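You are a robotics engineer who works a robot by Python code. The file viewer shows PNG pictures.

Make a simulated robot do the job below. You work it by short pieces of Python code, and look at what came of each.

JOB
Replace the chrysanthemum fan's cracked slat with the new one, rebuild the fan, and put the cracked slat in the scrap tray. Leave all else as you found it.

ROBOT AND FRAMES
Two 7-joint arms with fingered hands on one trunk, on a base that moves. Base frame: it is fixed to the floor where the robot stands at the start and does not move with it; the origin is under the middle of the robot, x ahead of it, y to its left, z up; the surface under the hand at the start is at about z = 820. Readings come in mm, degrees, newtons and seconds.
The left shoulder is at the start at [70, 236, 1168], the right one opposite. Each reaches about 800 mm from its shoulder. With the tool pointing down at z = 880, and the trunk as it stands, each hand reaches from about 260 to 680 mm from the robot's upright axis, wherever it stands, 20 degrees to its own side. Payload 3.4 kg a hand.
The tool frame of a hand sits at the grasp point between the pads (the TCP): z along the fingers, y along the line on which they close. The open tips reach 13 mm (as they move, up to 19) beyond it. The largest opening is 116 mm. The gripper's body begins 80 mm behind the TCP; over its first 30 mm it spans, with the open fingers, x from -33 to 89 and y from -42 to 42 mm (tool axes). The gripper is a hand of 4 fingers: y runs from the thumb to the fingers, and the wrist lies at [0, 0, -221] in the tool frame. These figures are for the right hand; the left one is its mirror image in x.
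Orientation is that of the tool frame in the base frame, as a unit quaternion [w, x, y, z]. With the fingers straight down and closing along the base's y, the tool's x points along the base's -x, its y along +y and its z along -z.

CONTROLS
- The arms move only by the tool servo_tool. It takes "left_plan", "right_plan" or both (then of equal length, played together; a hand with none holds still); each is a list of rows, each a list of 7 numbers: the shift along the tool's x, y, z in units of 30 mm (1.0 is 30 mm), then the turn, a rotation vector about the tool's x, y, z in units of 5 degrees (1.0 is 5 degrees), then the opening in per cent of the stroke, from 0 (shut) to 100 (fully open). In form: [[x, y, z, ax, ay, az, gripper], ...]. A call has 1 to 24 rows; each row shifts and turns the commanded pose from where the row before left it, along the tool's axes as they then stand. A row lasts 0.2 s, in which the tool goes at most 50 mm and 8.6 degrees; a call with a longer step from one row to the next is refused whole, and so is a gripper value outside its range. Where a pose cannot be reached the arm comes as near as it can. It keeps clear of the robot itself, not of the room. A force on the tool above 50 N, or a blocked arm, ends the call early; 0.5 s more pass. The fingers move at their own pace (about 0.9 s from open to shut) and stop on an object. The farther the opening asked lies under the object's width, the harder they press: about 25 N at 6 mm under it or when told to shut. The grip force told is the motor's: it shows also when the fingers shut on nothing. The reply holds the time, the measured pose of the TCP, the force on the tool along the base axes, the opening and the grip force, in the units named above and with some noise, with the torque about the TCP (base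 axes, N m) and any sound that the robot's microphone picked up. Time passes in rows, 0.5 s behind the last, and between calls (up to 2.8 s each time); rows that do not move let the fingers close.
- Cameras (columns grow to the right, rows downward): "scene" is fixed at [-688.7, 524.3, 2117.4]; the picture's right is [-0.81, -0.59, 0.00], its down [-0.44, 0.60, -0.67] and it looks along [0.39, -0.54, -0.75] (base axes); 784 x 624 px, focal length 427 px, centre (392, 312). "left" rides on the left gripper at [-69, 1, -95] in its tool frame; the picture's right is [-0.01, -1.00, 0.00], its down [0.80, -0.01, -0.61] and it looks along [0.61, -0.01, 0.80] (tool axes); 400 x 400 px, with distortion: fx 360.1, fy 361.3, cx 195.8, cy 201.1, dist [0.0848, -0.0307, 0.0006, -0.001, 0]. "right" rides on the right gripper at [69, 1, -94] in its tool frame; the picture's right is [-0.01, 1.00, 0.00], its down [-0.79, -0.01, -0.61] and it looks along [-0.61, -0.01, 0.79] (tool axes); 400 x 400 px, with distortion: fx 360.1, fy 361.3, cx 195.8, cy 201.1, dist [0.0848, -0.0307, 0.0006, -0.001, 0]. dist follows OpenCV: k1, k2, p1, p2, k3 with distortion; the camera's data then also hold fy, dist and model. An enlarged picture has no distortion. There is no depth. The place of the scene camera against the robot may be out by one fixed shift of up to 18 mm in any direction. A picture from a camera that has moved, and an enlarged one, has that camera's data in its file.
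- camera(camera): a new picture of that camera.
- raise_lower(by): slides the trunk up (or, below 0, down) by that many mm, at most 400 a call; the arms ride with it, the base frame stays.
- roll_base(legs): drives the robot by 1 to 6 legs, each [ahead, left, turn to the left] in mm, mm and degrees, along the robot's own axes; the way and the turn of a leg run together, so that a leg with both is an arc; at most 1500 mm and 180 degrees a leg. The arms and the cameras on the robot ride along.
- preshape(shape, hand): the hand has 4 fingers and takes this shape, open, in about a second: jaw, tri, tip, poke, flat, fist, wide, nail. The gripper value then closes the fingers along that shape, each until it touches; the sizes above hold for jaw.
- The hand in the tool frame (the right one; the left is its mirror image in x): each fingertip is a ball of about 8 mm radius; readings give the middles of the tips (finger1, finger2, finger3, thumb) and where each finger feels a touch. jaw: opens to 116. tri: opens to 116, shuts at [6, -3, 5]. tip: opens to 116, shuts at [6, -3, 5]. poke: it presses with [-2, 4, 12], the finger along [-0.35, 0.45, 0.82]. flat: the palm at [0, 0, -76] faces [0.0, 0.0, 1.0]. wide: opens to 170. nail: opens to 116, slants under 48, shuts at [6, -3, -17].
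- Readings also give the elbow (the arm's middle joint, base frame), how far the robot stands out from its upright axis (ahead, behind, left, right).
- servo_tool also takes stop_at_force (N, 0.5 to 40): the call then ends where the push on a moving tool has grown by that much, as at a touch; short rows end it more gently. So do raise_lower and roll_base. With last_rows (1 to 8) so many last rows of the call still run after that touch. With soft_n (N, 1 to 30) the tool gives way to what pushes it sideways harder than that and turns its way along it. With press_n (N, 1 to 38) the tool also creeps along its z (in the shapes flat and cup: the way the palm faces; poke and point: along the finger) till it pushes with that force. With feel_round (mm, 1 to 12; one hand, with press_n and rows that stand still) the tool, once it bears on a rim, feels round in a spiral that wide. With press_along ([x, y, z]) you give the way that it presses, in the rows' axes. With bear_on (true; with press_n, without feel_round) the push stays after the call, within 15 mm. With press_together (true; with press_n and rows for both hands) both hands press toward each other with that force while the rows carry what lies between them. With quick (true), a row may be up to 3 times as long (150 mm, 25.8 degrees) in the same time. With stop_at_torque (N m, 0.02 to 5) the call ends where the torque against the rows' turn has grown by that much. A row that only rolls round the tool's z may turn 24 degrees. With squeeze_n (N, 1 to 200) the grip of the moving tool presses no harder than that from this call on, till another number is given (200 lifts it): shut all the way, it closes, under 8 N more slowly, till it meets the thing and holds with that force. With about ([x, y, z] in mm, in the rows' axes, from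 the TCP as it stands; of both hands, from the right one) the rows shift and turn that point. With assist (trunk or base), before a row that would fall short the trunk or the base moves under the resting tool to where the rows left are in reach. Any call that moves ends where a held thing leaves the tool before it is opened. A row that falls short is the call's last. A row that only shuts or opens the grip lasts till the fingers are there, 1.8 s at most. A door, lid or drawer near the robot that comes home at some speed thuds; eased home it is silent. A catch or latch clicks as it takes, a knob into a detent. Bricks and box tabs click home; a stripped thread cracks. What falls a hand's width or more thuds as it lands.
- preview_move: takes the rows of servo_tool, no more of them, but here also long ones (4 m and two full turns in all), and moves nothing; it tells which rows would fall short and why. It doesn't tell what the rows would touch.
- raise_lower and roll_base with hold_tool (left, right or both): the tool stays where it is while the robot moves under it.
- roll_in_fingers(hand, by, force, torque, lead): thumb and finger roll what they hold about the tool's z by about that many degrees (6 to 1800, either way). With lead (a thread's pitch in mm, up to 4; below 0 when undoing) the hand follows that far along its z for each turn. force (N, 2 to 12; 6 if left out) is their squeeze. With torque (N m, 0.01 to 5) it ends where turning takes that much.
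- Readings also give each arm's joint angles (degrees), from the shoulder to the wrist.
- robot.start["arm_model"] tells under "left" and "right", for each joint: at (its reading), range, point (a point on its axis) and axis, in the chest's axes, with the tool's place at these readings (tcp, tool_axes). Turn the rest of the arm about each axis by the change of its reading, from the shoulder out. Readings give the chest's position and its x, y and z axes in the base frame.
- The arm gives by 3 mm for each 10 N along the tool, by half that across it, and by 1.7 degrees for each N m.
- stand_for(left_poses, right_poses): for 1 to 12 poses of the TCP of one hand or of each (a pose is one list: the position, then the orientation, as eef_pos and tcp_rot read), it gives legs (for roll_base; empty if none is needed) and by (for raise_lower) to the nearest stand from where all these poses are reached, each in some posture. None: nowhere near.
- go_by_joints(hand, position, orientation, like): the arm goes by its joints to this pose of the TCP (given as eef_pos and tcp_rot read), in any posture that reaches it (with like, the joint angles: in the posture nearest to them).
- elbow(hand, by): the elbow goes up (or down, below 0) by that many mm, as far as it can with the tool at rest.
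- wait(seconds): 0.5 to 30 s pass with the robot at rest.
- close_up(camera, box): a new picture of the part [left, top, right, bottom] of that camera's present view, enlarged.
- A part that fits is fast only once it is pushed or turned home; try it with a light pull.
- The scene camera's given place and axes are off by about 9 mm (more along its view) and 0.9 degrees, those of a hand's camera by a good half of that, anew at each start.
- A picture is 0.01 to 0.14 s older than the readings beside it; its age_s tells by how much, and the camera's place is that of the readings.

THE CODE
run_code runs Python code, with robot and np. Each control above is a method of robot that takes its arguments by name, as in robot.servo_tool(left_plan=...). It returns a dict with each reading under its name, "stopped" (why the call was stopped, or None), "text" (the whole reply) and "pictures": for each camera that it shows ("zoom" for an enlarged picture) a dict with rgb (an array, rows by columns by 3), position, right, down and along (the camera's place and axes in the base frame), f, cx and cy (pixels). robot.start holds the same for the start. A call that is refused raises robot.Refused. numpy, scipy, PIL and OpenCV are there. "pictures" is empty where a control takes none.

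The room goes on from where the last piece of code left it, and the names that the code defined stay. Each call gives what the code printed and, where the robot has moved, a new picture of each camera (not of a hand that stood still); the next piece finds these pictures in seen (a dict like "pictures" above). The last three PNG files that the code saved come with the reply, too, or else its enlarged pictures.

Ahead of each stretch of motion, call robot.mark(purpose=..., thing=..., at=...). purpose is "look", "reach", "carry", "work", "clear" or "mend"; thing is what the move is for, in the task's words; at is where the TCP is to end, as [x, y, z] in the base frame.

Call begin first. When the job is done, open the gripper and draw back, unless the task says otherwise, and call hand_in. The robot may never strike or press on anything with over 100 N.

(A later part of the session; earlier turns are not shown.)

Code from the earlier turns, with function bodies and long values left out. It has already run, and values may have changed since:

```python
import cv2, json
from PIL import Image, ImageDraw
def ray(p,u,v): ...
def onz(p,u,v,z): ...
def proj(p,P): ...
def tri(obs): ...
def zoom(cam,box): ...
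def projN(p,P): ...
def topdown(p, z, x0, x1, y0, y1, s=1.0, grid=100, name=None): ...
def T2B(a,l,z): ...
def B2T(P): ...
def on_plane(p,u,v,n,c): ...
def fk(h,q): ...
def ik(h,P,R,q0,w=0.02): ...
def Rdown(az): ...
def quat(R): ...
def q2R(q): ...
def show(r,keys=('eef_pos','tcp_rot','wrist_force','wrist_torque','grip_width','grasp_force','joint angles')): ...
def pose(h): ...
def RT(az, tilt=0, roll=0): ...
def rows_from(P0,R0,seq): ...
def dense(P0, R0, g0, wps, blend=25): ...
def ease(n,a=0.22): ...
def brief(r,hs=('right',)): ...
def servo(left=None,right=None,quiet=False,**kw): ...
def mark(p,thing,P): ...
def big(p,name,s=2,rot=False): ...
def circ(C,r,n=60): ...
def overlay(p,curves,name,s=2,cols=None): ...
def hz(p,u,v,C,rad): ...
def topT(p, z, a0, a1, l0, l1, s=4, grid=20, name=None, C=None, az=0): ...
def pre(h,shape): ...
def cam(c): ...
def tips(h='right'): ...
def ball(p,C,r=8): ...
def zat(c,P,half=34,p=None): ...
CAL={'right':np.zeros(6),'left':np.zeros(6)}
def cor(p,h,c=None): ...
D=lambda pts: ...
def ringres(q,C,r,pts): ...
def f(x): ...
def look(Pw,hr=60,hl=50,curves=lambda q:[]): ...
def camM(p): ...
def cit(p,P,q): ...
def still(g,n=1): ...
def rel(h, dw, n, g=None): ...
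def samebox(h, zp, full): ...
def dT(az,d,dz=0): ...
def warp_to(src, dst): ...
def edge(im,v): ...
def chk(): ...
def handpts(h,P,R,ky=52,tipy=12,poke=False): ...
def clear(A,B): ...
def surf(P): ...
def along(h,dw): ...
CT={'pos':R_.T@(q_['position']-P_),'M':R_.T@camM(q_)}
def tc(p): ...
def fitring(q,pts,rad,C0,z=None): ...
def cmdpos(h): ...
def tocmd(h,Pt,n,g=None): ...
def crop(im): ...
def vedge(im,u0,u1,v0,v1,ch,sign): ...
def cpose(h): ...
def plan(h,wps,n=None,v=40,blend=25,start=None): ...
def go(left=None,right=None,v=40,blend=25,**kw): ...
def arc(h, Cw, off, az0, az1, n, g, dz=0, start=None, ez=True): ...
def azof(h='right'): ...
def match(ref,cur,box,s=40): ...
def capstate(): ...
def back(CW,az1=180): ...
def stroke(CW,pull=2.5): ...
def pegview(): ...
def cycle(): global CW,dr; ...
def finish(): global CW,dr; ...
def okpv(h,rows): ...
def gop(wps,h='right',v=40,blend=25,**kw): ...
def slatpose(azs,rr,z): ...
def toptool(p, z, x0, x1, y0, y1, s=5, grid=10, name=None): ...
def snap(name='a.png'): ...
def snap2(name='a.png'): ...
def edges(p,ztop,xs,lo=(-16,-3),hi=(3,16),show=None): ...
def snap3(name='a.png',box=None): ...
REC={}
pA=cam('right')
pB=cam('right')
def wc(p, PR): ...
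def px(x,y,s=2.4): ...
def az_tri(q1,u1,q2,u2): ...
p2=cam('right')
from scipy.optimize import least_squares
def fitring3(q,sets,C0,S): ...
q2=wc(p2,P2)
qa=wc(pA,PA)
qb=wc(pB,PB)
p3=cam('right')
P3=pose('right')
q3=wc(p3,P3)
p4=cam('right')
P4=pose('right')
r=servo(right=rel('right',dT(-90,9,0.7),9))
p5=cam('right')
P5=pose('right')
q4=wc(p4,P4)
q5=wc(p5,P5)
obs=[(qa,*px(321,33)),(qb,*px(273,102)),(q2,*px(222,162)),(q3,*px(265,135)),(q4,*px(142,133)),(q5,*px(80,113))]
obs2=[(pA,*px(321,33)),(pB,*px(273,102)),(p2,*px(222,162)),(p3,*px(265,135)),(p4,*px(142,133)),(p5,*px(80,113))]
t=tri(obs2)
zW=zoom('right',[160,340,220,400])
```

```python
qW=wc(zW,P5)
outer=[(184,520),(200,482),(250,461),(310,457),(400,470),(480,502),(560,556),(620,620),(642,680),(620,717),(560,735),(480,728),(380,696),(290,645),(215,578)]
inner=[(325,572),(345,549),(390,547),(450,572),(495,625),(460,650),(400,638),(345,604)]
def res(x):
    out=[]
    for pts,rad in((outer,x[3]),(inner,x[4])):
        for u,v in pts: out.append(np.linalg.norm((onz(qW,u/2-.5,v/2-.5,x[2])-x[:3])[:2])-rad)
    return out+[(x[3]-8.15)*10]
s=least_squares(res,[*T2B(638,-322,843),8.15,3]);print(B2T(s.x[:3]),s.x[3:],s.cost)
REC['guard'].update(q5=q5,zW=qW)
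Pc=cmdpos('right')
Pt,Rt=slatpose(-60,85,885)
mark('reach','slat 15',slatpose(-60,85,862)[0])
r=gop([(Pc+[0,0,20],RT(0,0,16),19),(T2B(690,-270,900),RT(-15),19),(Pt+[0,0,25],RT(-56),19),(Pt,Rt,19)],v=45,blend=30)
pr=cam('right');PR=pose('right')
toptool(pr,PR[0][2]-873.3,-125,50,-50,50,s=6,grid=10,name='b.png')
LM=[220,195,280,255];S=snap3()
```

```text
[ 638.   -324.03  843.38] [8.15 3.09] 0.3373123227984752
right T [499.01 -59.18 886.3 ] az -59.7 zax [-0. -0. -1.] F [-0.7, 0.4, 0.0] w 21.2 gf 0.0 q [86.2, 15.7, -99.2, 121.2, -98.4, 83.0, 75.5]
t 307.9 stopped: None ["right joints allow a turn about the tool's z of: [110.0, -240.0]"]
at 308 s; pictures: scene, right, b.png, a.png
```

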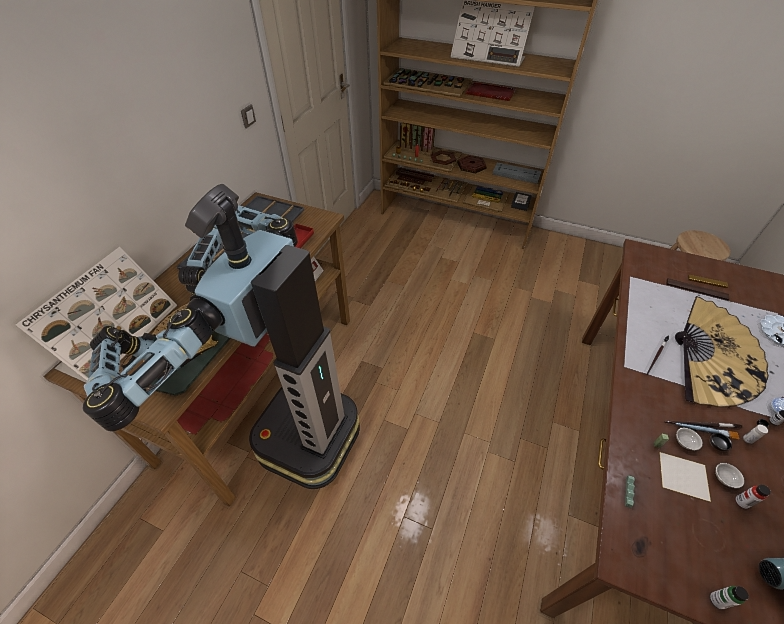

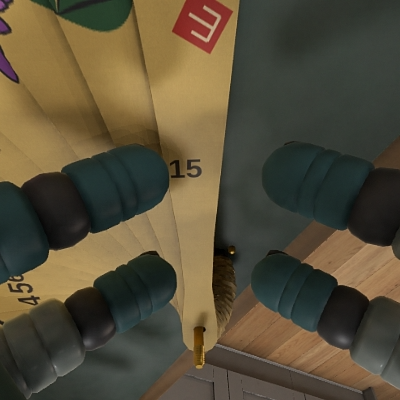

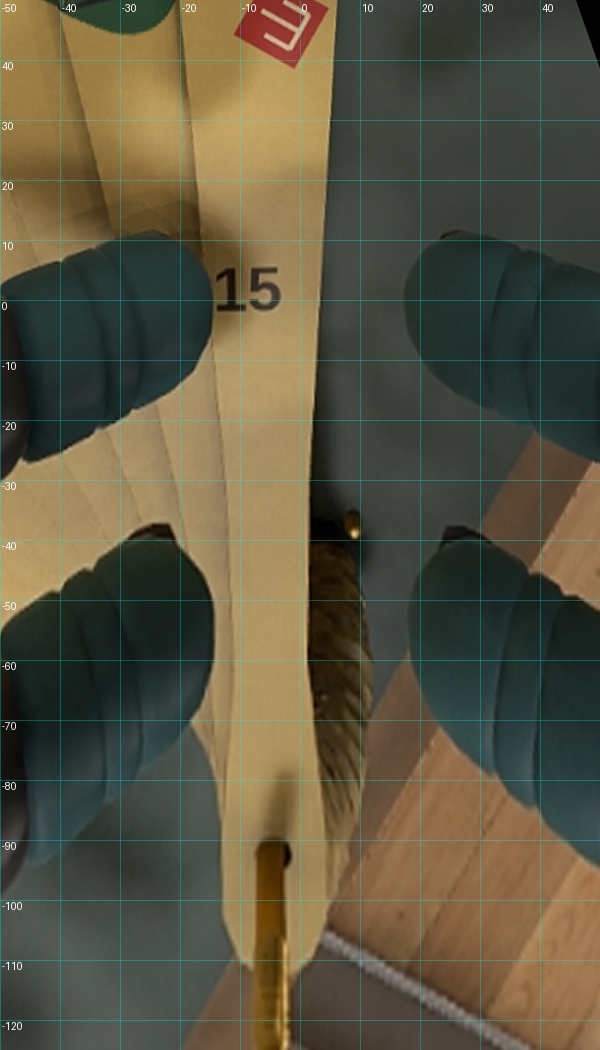

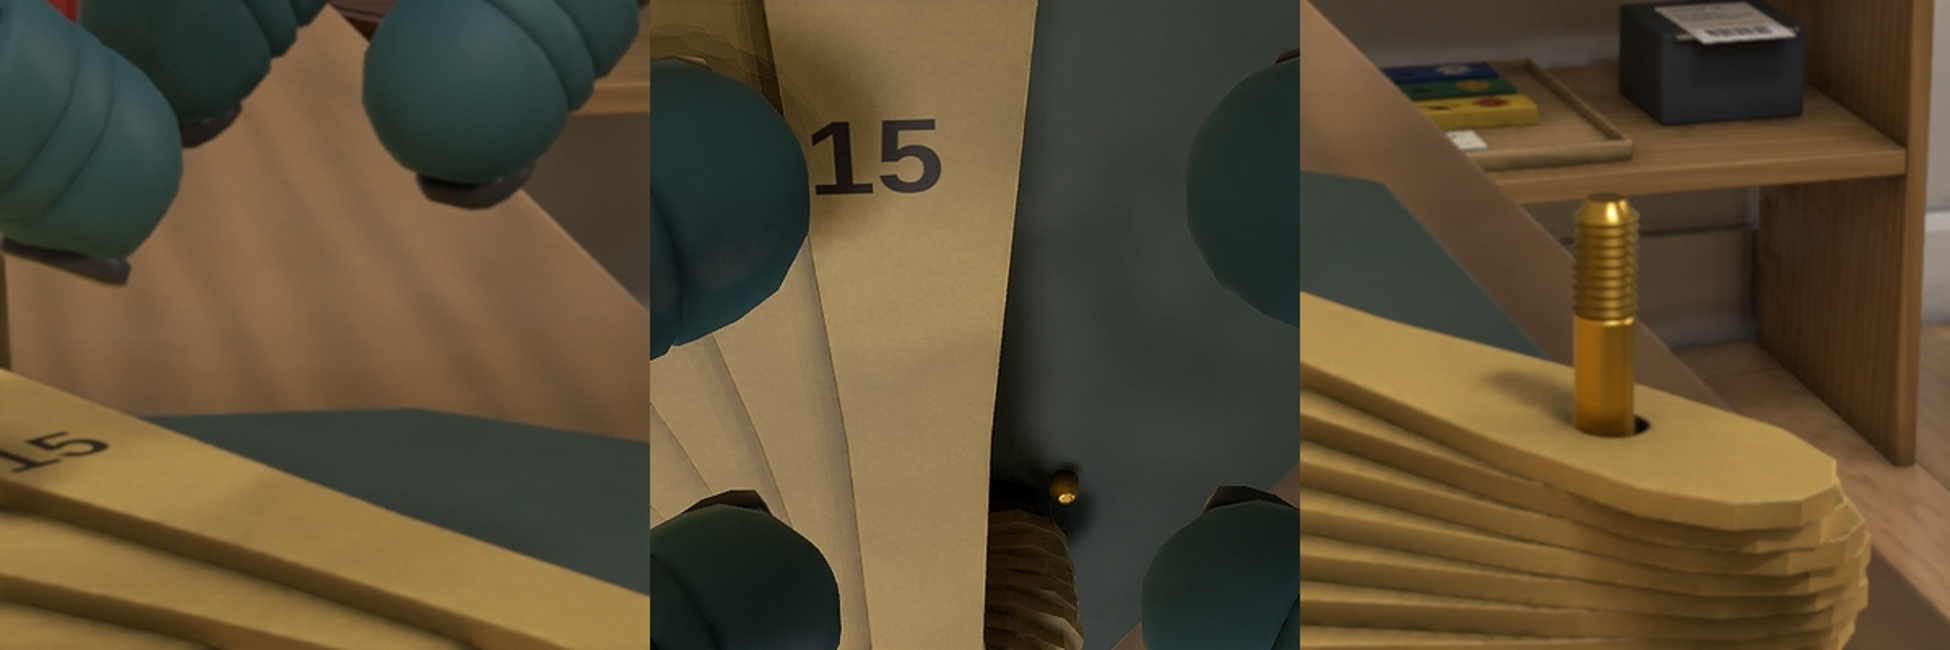

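```python
def slatfit(p,ztop,xs,PR=None,guess=0,plot=None):
    # right and left edge of a slat on the plane ztop, tool frame
    P,R=PR or pose('right');zt=P[2]-ztop
    im=toptool(p,zt,-130,60,-40,40,s=10,grid=0).astype(float);ys=-40+(np.arange(799)+1)/10;out=[]
    for x,hw in xs:
        row=im[int((60-x)*10)-8:int((60-x)*10)+8].mean(0)
        row=cv2.GaussianBlur(row[None],(7,1),1.5)[0]
        g=-np.diff(row[:,0]);m=(ys>guess+hw-5)&(ys<guess+hw+5);b_=ys[m][g[m].argmax()]
        L=row.sum(1);dk=(np.roll(L,-4)+np.roll(L,4)-2*L)[:-1];m=(ys>b_-2*hw-1.8)&(ys<b_-2*hw+1.8);a_=ys[m][dk[m].argmax()]
        out.append((x,a_,b_))
    return np.array(out)
HW=lambda r:np.interp(r,[0,32,45,58,92,132,170],[8,6.15,6.3,6.9,9.5,12.6,15.5])
xs=[(x,HW(x+92.5)) for x in(35,30,25,20,15,-15,-20,-25,-30,-35)]
E=slatfit(pr,873.3,xs,PR,guess=-6);print(np.c_[E,E[:,1:].mean(1),E[:,2]-E[:,1]].round(2))
c=np.polyfit(E[:,0],E[:,1:].mean(1),1);print(c,np.degrees(np.arctan(c[0])))
Pm=(PR[0]+cmdpos('right'))/2
az15=-59.85-np.degrees(np.arctan(c[0]))
x0=-92.5+85
Pt=Pm+PR[1]@np.array([x0,np.polyval(c,x0)+0.7,0]);Pt[2]=861.0
print(B2T(Pt),az15)
r=servo(right=plan('right',[(Pt+[0,0,9],RT(az15),16),(Pt,RT(az15),16)],v=9,blend=4))
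r=servo(right=still(16,2),press_n=4)
print(r['right_fingertips'],B2T(cmdpos('right')))
S4=snap3('b.png')
pr=cam('right');toptool(pr,pose('right')[0][2]-873.3,-110,50,-40,40,s=6,grid=10,name='c.png')
```

```text
[[ 35.   -18.9    5.3   -6.8   24.2 ]
 [ 30.   -18.3    5.    -6.65  23.3 ]
 [ 25.   -17.8    4.7   -6.55  22.5 ]
 [ 20.   -17.4    4.5   -6.45  21.9 ]
 [ 15.   -17.1    4.1   -6.5   21.2 ]
 [-15.   -14.     2.4   -5.8   16.4 ]
 [-20.   -13.5    2.1   -5.7   15.6 ]
 [-25.   -13.     1.8   -5.6   14.8 ]
 [-30.   -12.6    1.6   -5.5   14.2 ]
 [-35.   -12.2    1.6   -5.3   13.8 ]]
[-0.02 -6.08] -1.1563688858926267
[499.83 -50.35 861.  ] -58.693631114107376
right T [499.23 -49.49 862.1 ] az -58.8 zax [ 0.  0. -1.] F [-0.2, -0.3, 1.0] w 18.8 gf 0.1 q [84.1, 13.4, -101.9, 118.4, -101.8, 81.0, 74.7]
t 309.1 stopped: None ['right_touch: [-, -, [-19.1, -14.8, -10.2], [17.5, -14.5, -9.4]]', "right joints allow a turn about the tool's z of: [100.0, -240.0]"]
right T [499.61 -49.17 861.9 ] az -58.8 zax [ 0.  0. -1.] F [0.9, -0.1, 5.4] w 18.9 gf 0.1 q [84.1, 13.3, -101.9, 118.3, -101.9, 81.0, 74.8]
t 310.0 stopped: None ["right joints allow a turn about the tool's z of: [100.0, -240.0]"]
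[[18.8, 17.4, -16.8], [-18.9, 17.2, -17.5], [-18.6, -17.5, -18.4], [18.6, -16.3, -17.9]] [498.56 -51.05 861.1 ]
at 311 s; pictures: scene, right, b.png, c.png
```

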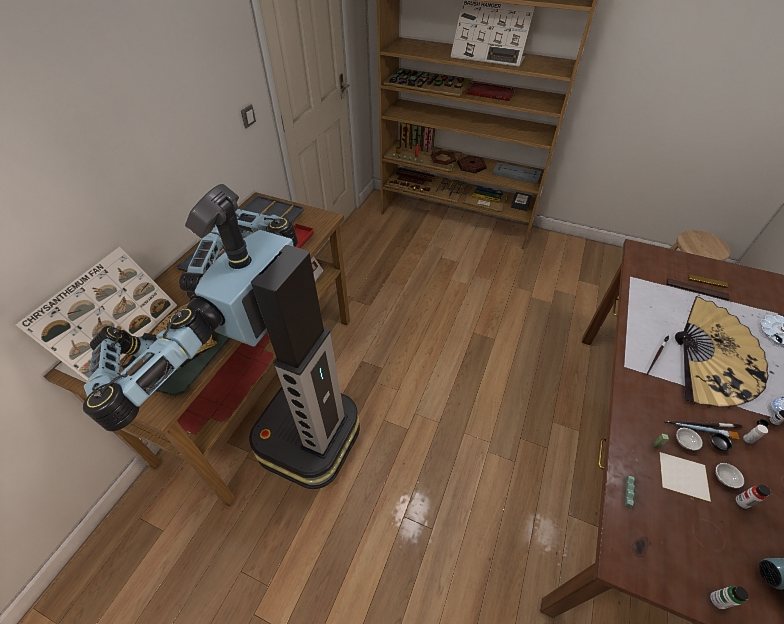

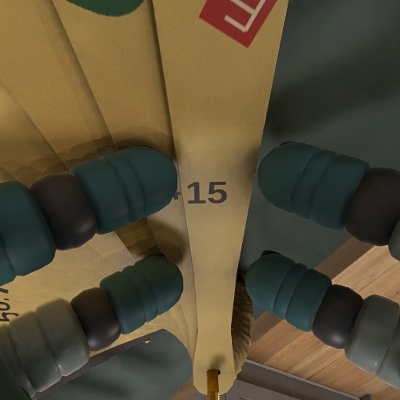

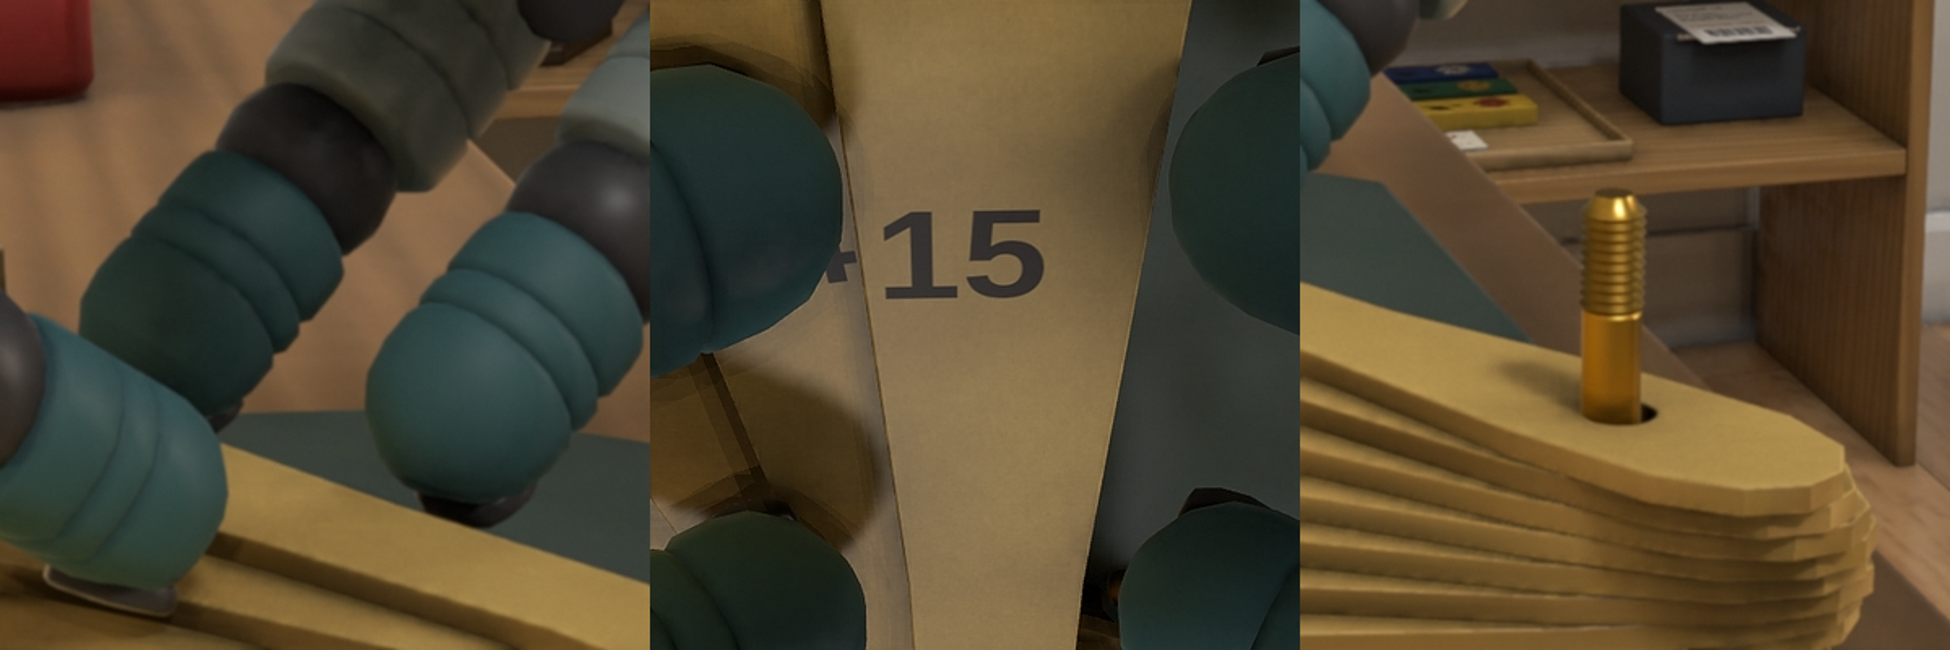

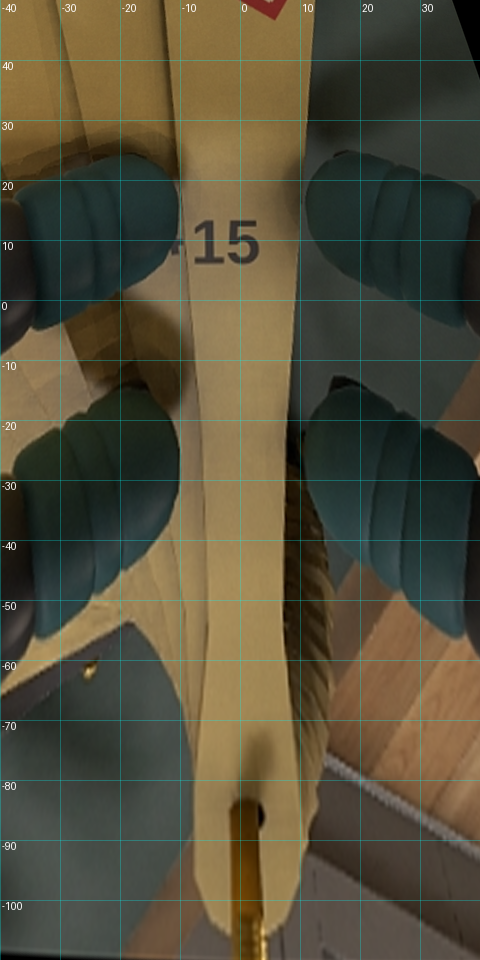

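```python
r=servo(right=still(2.5,2),press_n=4,squeeze_n=5)
print(r['right_fingertips'],r['right_wrist_torque'],B2T(cmdpos('right')))
LM=[215,188,275,248];S5=snap3()
pr=cam('right');toptool(pr,pose('right')[0][2]-873.3,-110,50,-40,40,s=6,grid=10,name='c.png')
```

```text
right T [498.84 -49.41 861.  ] az -58.9 zax [-0.  0. -1.] F [-0.5, -0.2, -0.4] w 7.5 gf 4.8 q [84.0, 13.3, -102.0, 118.3, -101.8, 81.0, 74.8]
t 311.6 stopped: None ['right_touch: [[21.7, 11.6, -11.4], [-16.6, 7.7, -11.5], [-14.0, -7.9, -10.7], -]', "right joints allow a turn about the tool's z of: [100.0, -240.0]"]
[[19.0, 8.9, -19.3], [-18.9, 9.0, -18.9], [-18.7, -10.1, -20.3], [19.0, -10.9, -18.7]] [0.0, -0.01, 0.02] [498.51 -50.88 861.95]
at 312 s; pictures: scene, right, a.png, c.png
```

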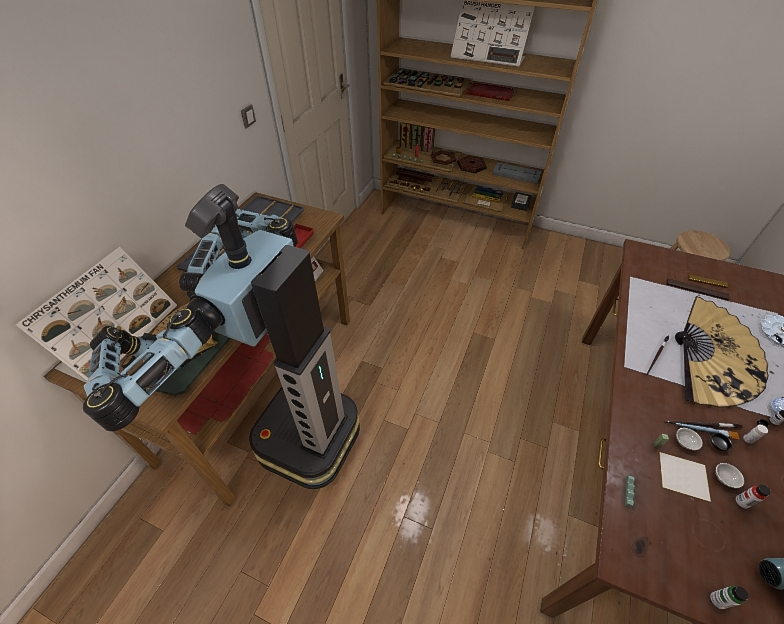

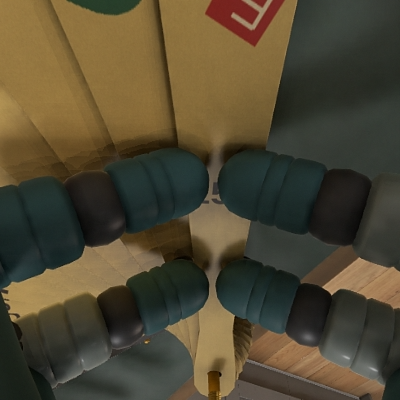

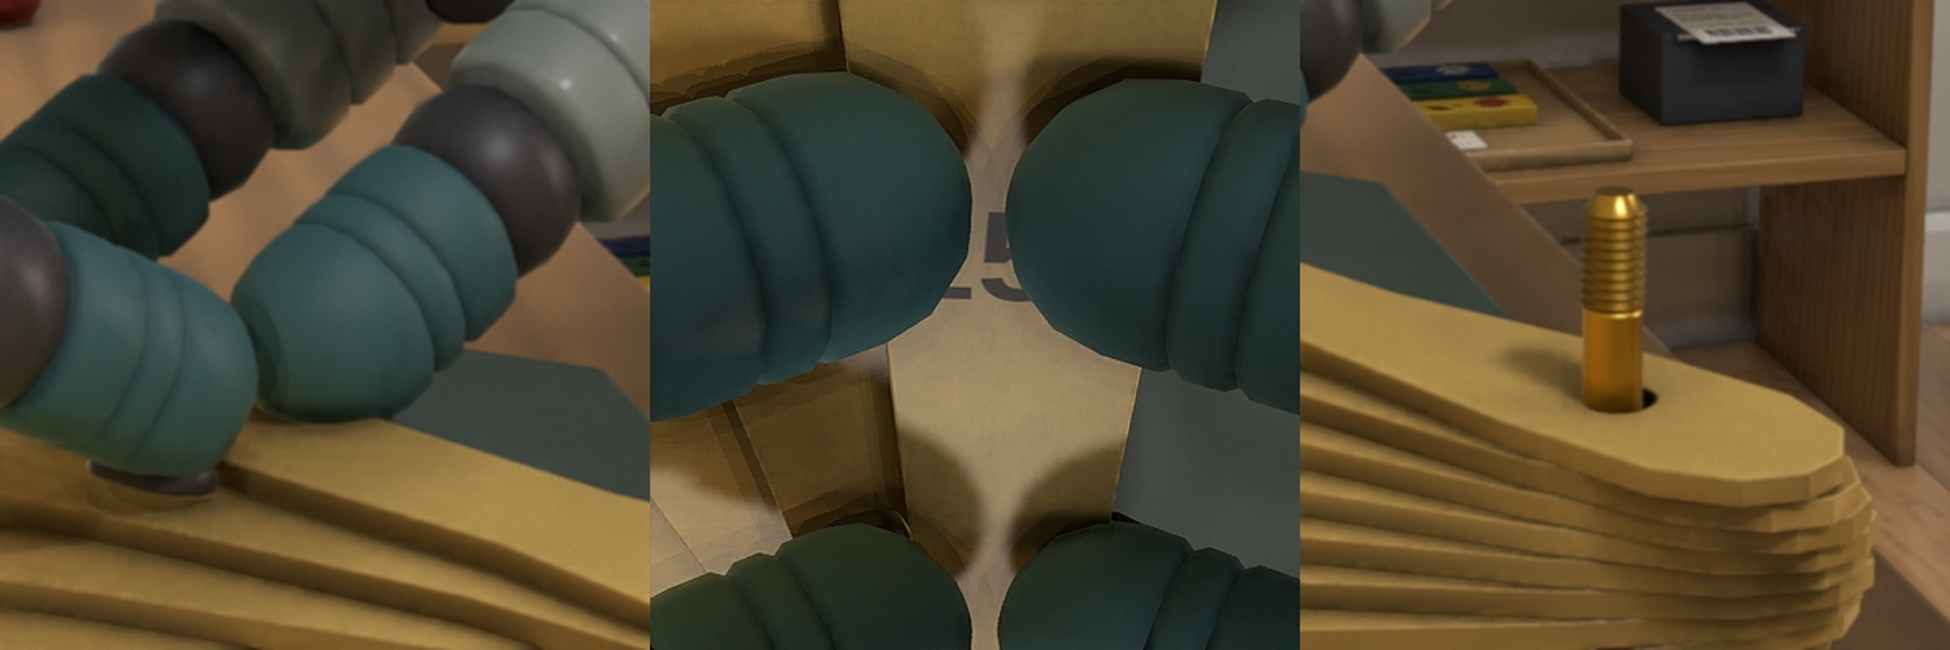

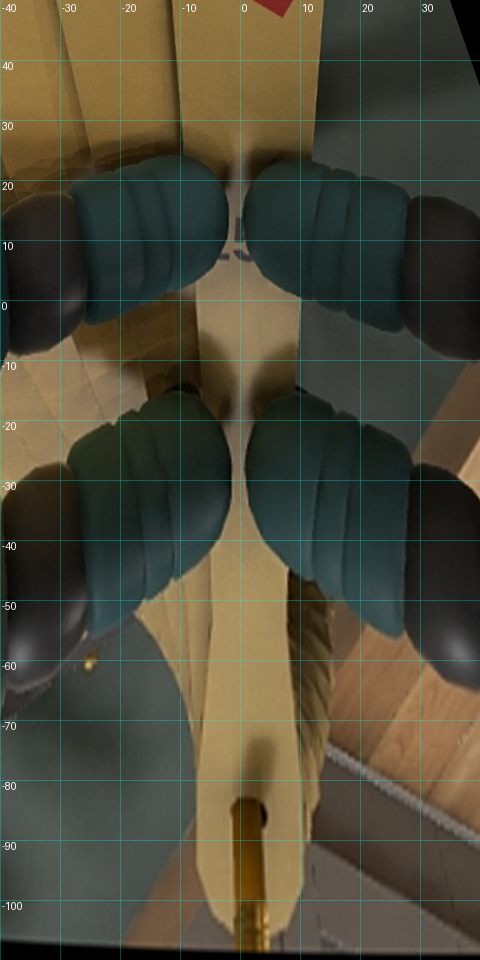

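```python
mark('carry','slat 15',cmdpos('right')+[0,0,30])
r=servo(right=rel('right',[0,0,7],1))
print(r['right_fingertips'],r['right_wrist_torque'])
S6=snap3()
pr=cam('right');toptool(pr,-12.5,-110,50,-40,40,s=6,grid=10,name='c.png')
```

```text
right T [497.51 -50.75 867.9 ] az -58.9 zax [ 0.  0. -1.] F [-0.4, -0.3, -0.4] w 3.9 gf 0.0 q [84.6, 13.6, -101.2, 118.9, -101.0, 81.6, 74.9]
t 313.0 stopped: stopped in row 1 (right hand): the held thing left the tool; the commanded pose is now the measured one ["right joints allow a turn about the tool's z of: [100.0, -240.0]", 'stopped in row 1 (right hand): the held thing left the tool; the commanded pose is now the measured one']
[[19.1, 8.6, -18.1], [-19.4, 9.4, -18.8], [-19.4, -9.2, -17.4], [19.3, -10.5, -18.3]] [-0.01, 0.01, -0.01]
at 313 s; pictures: scene, right, a.png, c.png
```

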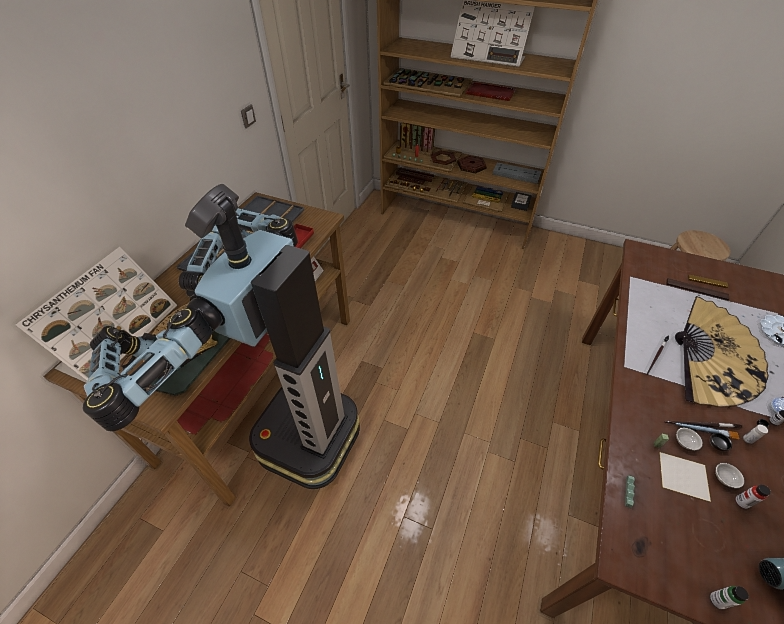

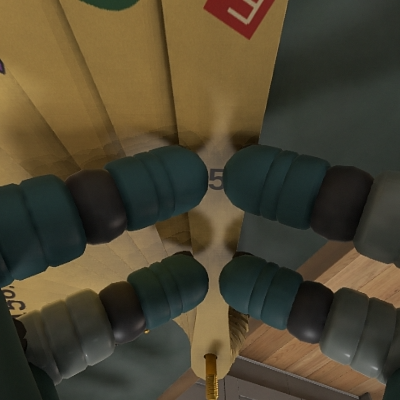

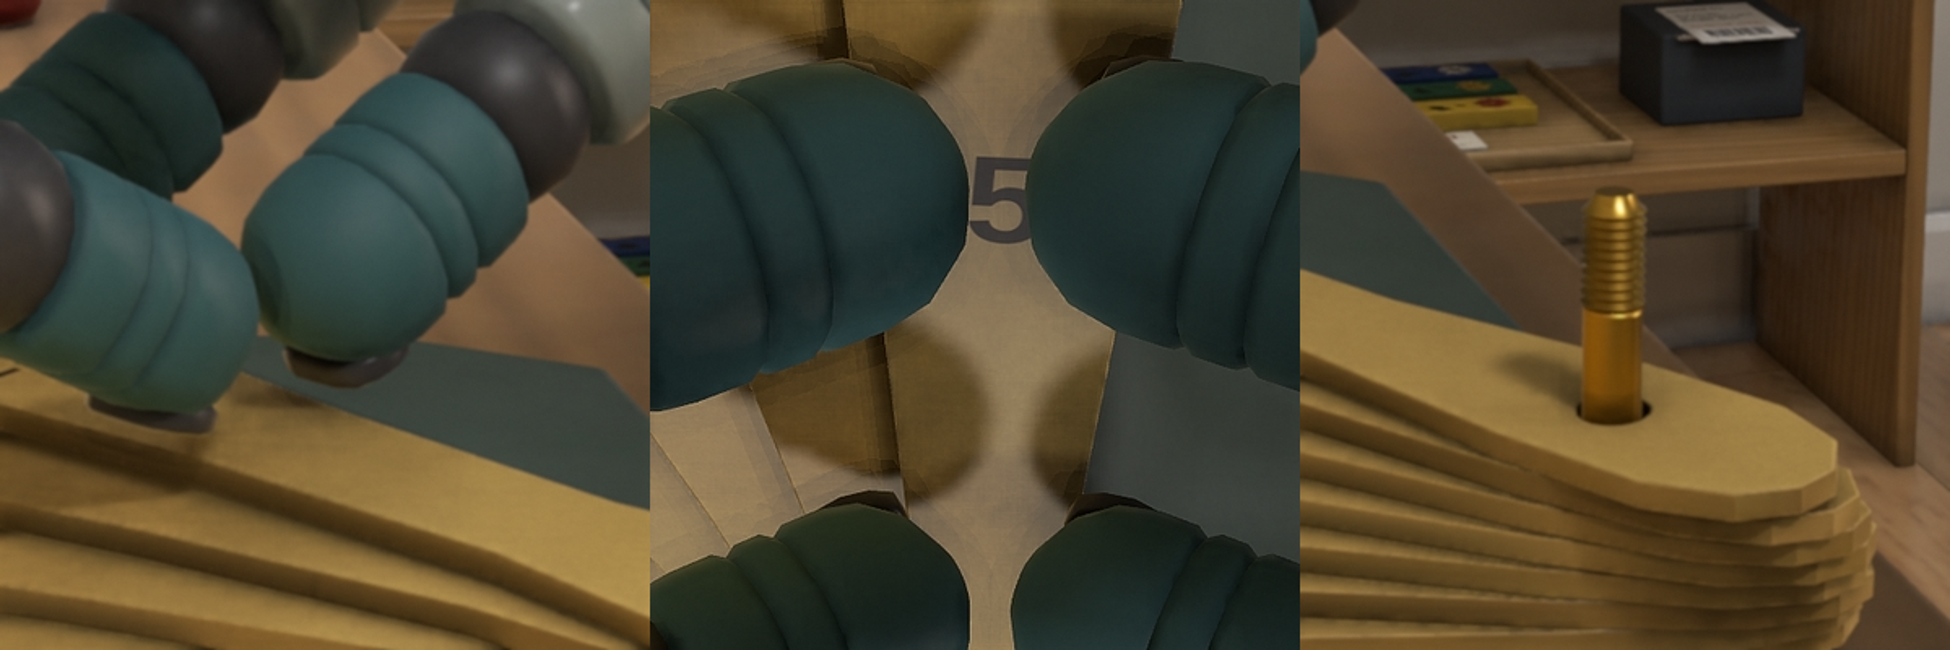

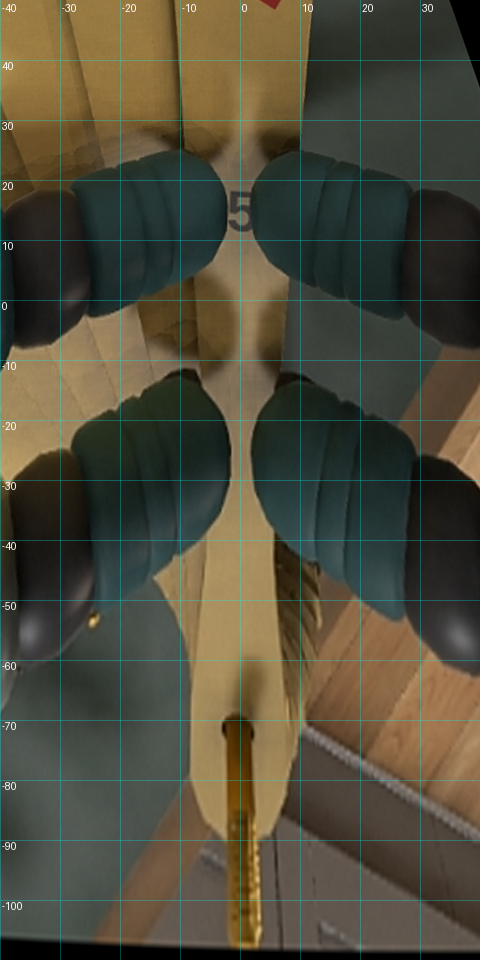

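```python
pr=cam('right');PR=pose('right')
xs=[(x,HW(x+86)) for x in(45,40,35,30,-5,-60,-65)]
E=slatfit(pr,874,xs,PR,guess=0);print(np.c_[E,E[:,1:].mean(1),E[:,2]-E[:,1]].round(2))
c=np.polyfit(E[:5,0],E[:5,1:].mean(1),1);print(c,np.degrees(np.arctan(c[0])))
Pm=(PR[0]+cmdpos('right'))/2
Pt=Pm+PR[1]@np.array([14,np.polyval(c,14)+1.0,0]);Pt[2]=859.0
az15=-58.9
mark('mend','slat 15',Pt)
r=servo(right=plan('right',[(Pt+[0,0,8],RT(az15,0,3),17.5)],n=3)+rel('right',[0,0,-8],3,17.5)+still(17.5,2))
print(r['right_fingertips'],B2T(cmdpos('right')))
LM=[222,190,282,250];S4=snap3('b.png')
pr=cam('right');toptool(pr,pose('right')[0][2]-874,-110,50,-40,40,s=6,grid=10,name='c.png')
```

```text
[[ 45.   -11.3   13.3    1.    24.6 ]
 [ 40.   -11.    12.8    0.9   23.8 ]
 [ 35.   -10.6   12.4    0.9   23.  ]
 [ 30.   -10.3   12.     0.85  22.3 ]
 [ -5.    -7.8    9.1    0.65  16.9 ]
 [-60.    -6.7    7.1    0.2   13.8 ]
 [-65.    -7.3    7.4    0.05  14.7 ]]
[0.01 0.67] 0.3667609676892376
right T [505.16 -62.81 860.  ] az -58.8 zax [ 0.04  0.04 -1.  ] F [0.9, 1.3, 6.7] w 21.4 gf 0.0 q [84.6, 17.0, -103.1, 122.1, -105.8, 79.8, 75.7]
t 314.8 stopped: None ['right_touch: [-, -, [-18.5, -15.8, -10.1], [18.6, -16.1, -10.4]]', "right joints allow a turn about the tool's z of: [100.0, -250.0]"]
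[[18.9, 18.6, -17.6], [-19.5, 18.5, -18.5], [-19.2, -17.9, -18.1], [19.0, -17.9, -17.5]] [504.41 -63.78 859.13]
at 315 s; pictures: scene, right, b.png, c.png
```

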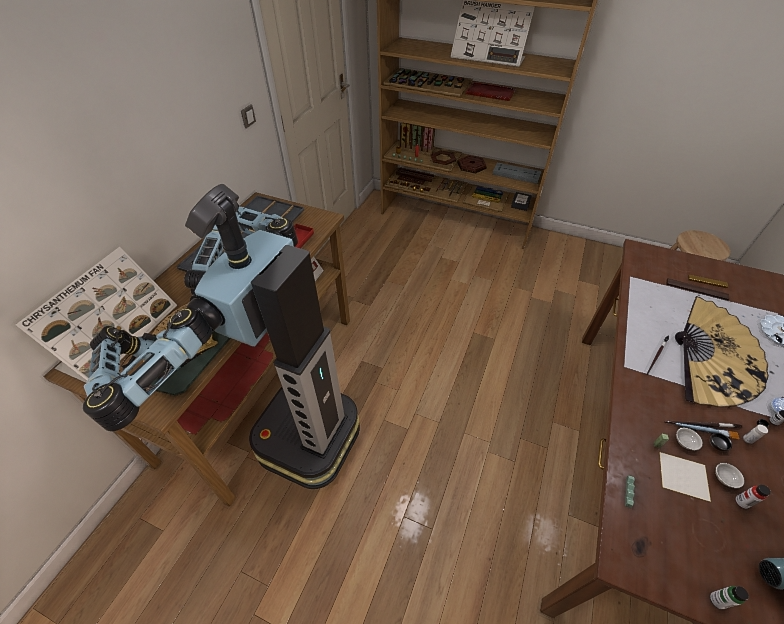

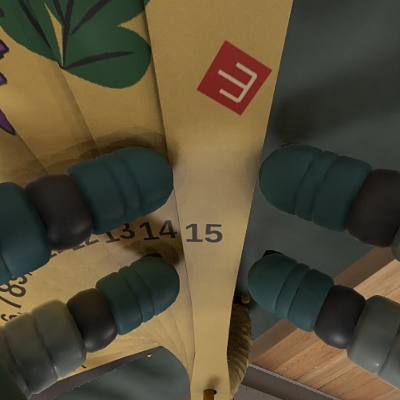

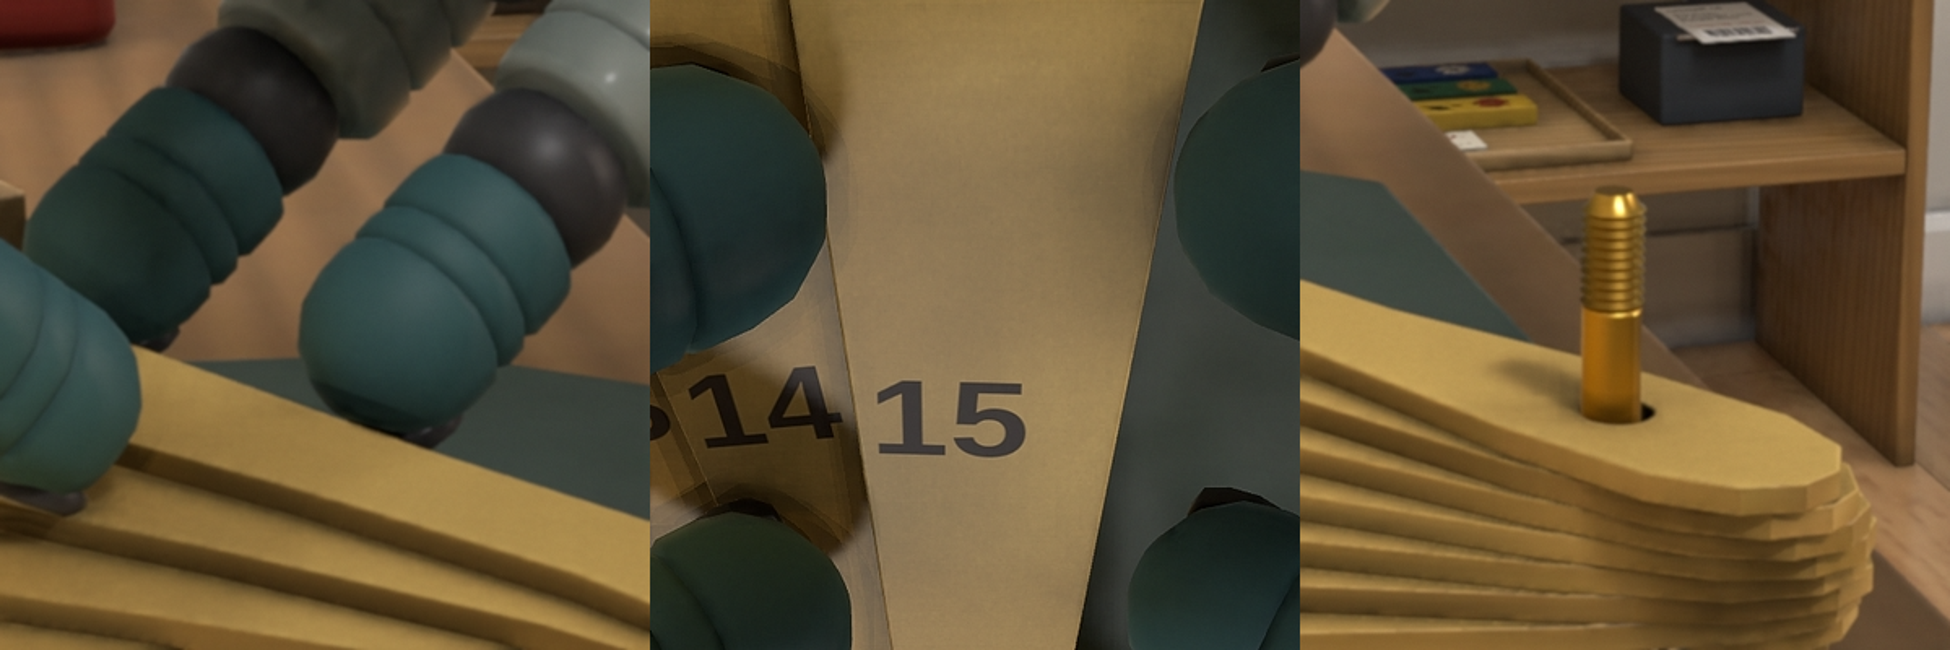

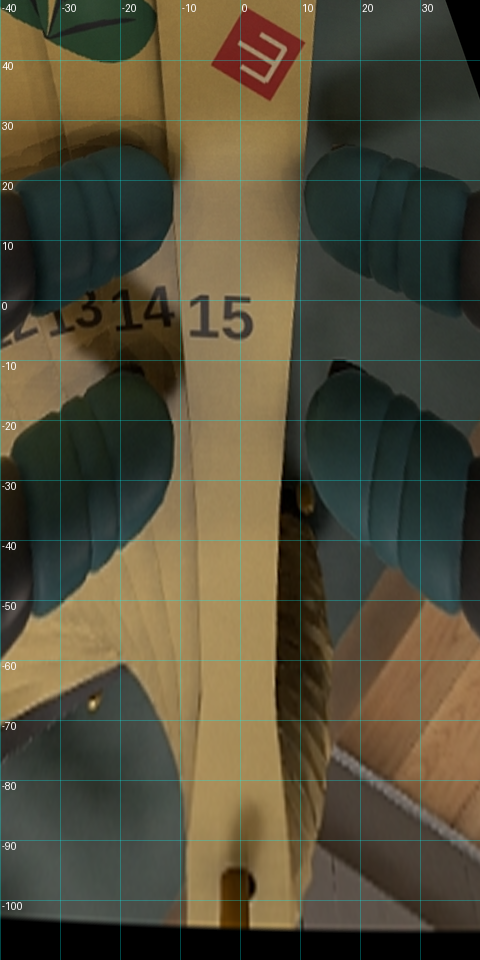

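```python
r=servo(right=still(2.5,2),squeeze_n=5)
print(r['right_fingertips'],r['right_wrist_torque'],B2T(cmdpos('right')))
S5=snap3()
z2=zoom('left',[240,192,276,228]);z3=zoom('right',[165,235,265,335]);z4=zoom('right',[150,120,280,250])
Image.fromarray(np.hstack([z2['rgb'][::-1,::-1],z3['rgb'],z4['rgb']])).resize((1950,650),Image.BICUBIC).save('c.png')
```

```text
right T [504.71 -63.02 859.8 ] az -58.8 zax [ 0.04  0.04 -1.  ] F [1.2, 1.0, 4.7] w 11.4 gf 5.0 q [84.5, 16.9, -103.1, 122.1, -105.7, 79.8, 75.6]
t 316.2 stopped: None ['right_touch: [[18.8, 9.9, -13.9], [-17.9, 8.1, -14.3], [-19.5, -8.2, -10.6], [17.9, -10.5, -11.3]]', "right joints allow a turn about the tool's z of: [100.0, -250.0]"]
[[19.1, 13.8, -17.6], [-19.0, 11.4, -17.7], [-19.7, -10.8, -18.7], [18.9, -14.8, -18.5]] [0.03, -0.03, 0.03] [503.94 -64.23 859.9 ]
at 316 s; pictures: scene, right, a.png, c.png
```

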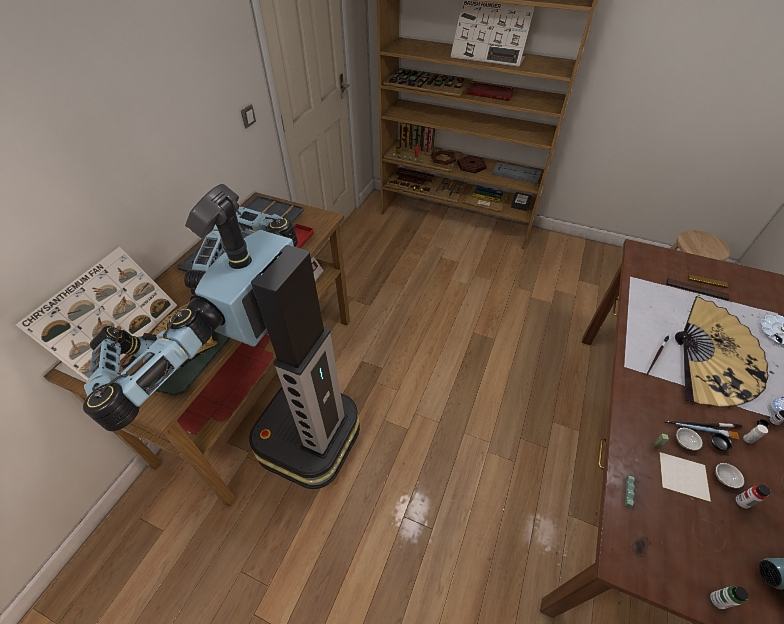

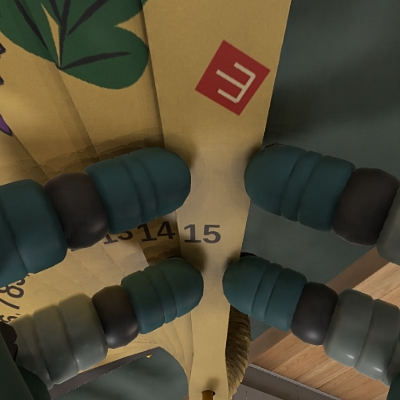

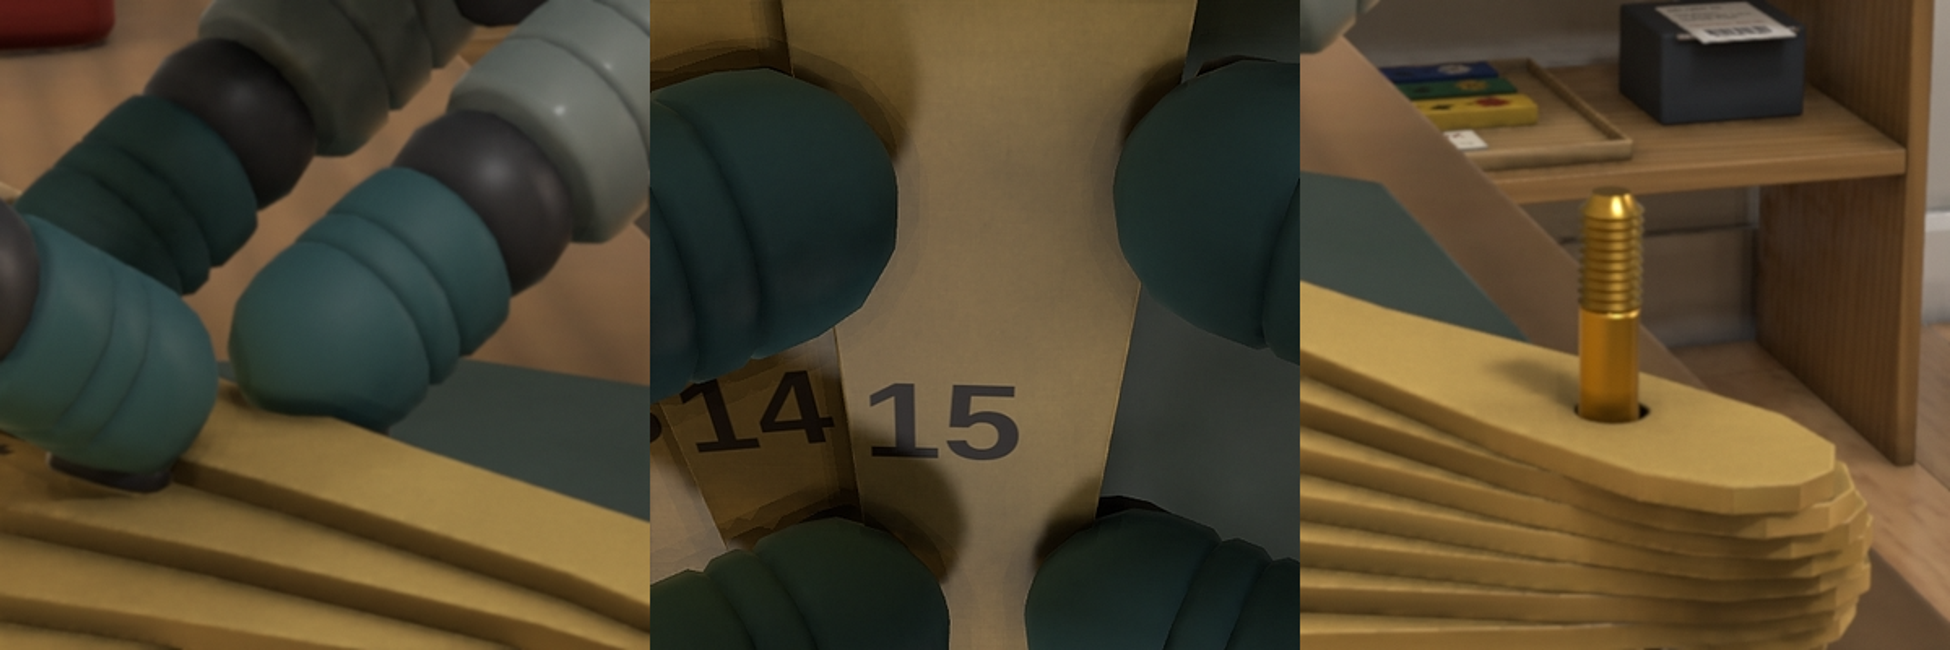

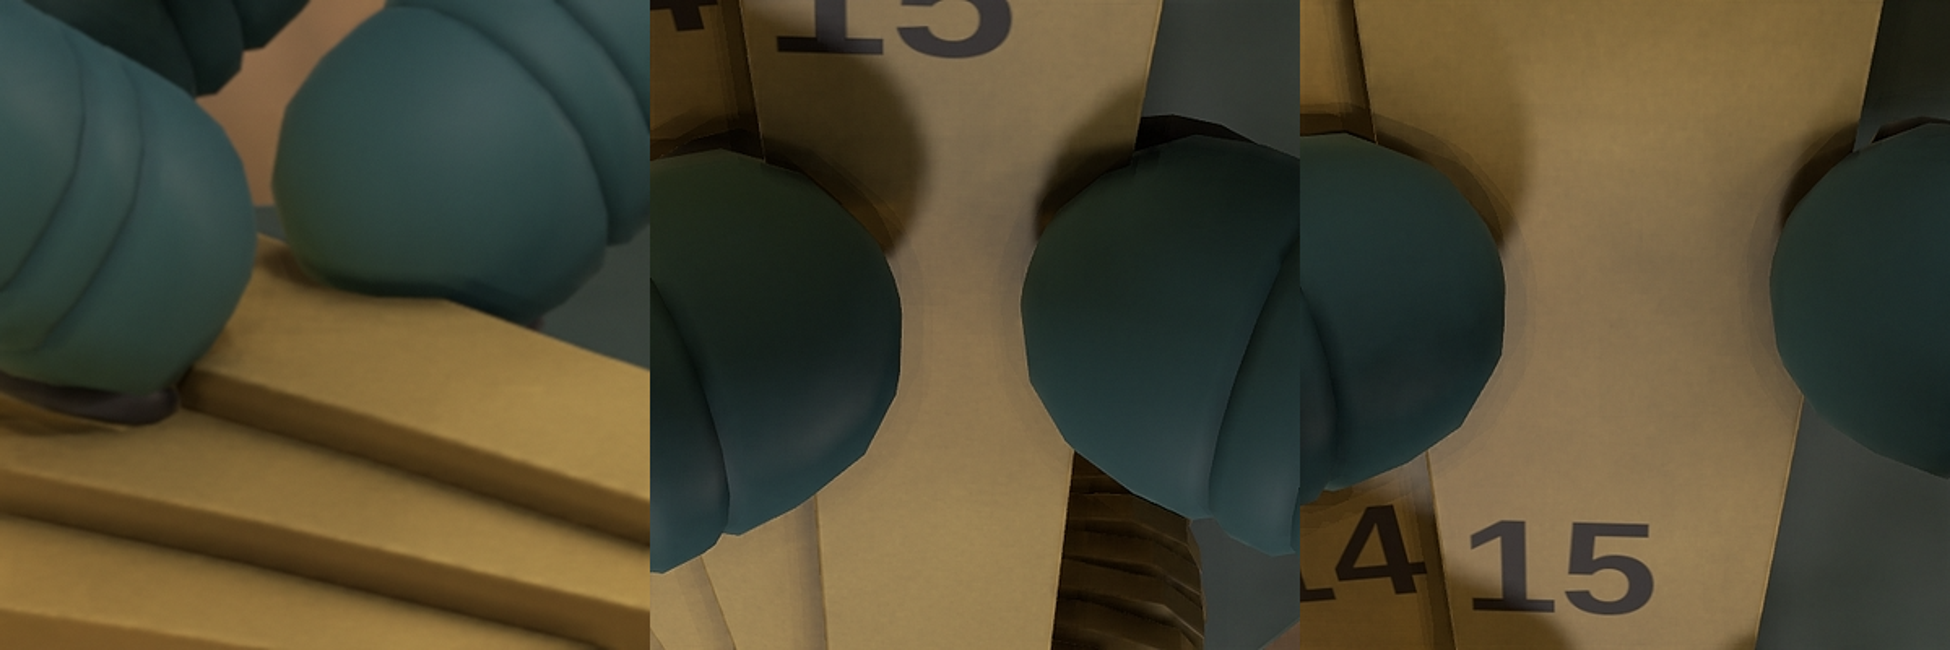

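```python
r=servo(right=[[0,0,0,-0.35,0,0,2.5]]*2+still(2.5,2),about=[0,-10,-10])
print(r['right_fingertips'],r['right_wrist_torque'],B2T(cmdpos('right')))
def snap4():
    S5=snap3()
    z2=zoom('left',[240,192,276,228]);z3=zoom('right',[165,235,265,335]);z4=zoom('right',[150,120,280,250])
    Image.fromarray(np.hstack([z2['rgb'][::-1,::-1],z3['rgb'],z4['rgb']])).resize((1950,650),Image.BICUBIC).save('c.png')
snap4()
```

```text
right T [502.56 -64.38 859.8 ] az -58.8 zax [-0.01 -0.   -1.  ] F [0.2, -0.1, 0.2] w 2.9 gf 2.8 q [84.0, 16.2, -102.2, 119.3, -101.5, 80.7, 72.8]
t 317.6 stopped: None ['right_touch: [-, -, -, [20.9, -5.9, -14.2]]', "right joints allow a turn about the tool's z of: [100.0, -240.0]"]
[[18.5, 7.6, -20.5], [-19.1, 6.2, -19.8], [-18.9, -6.8, -20.3], [19.1, -7.9, -18.9]] [0.02, 0.0, 0.01] [504.19 -64.03 859.88]
at 318 s; pictures: scene, right, a.png, c.png
```

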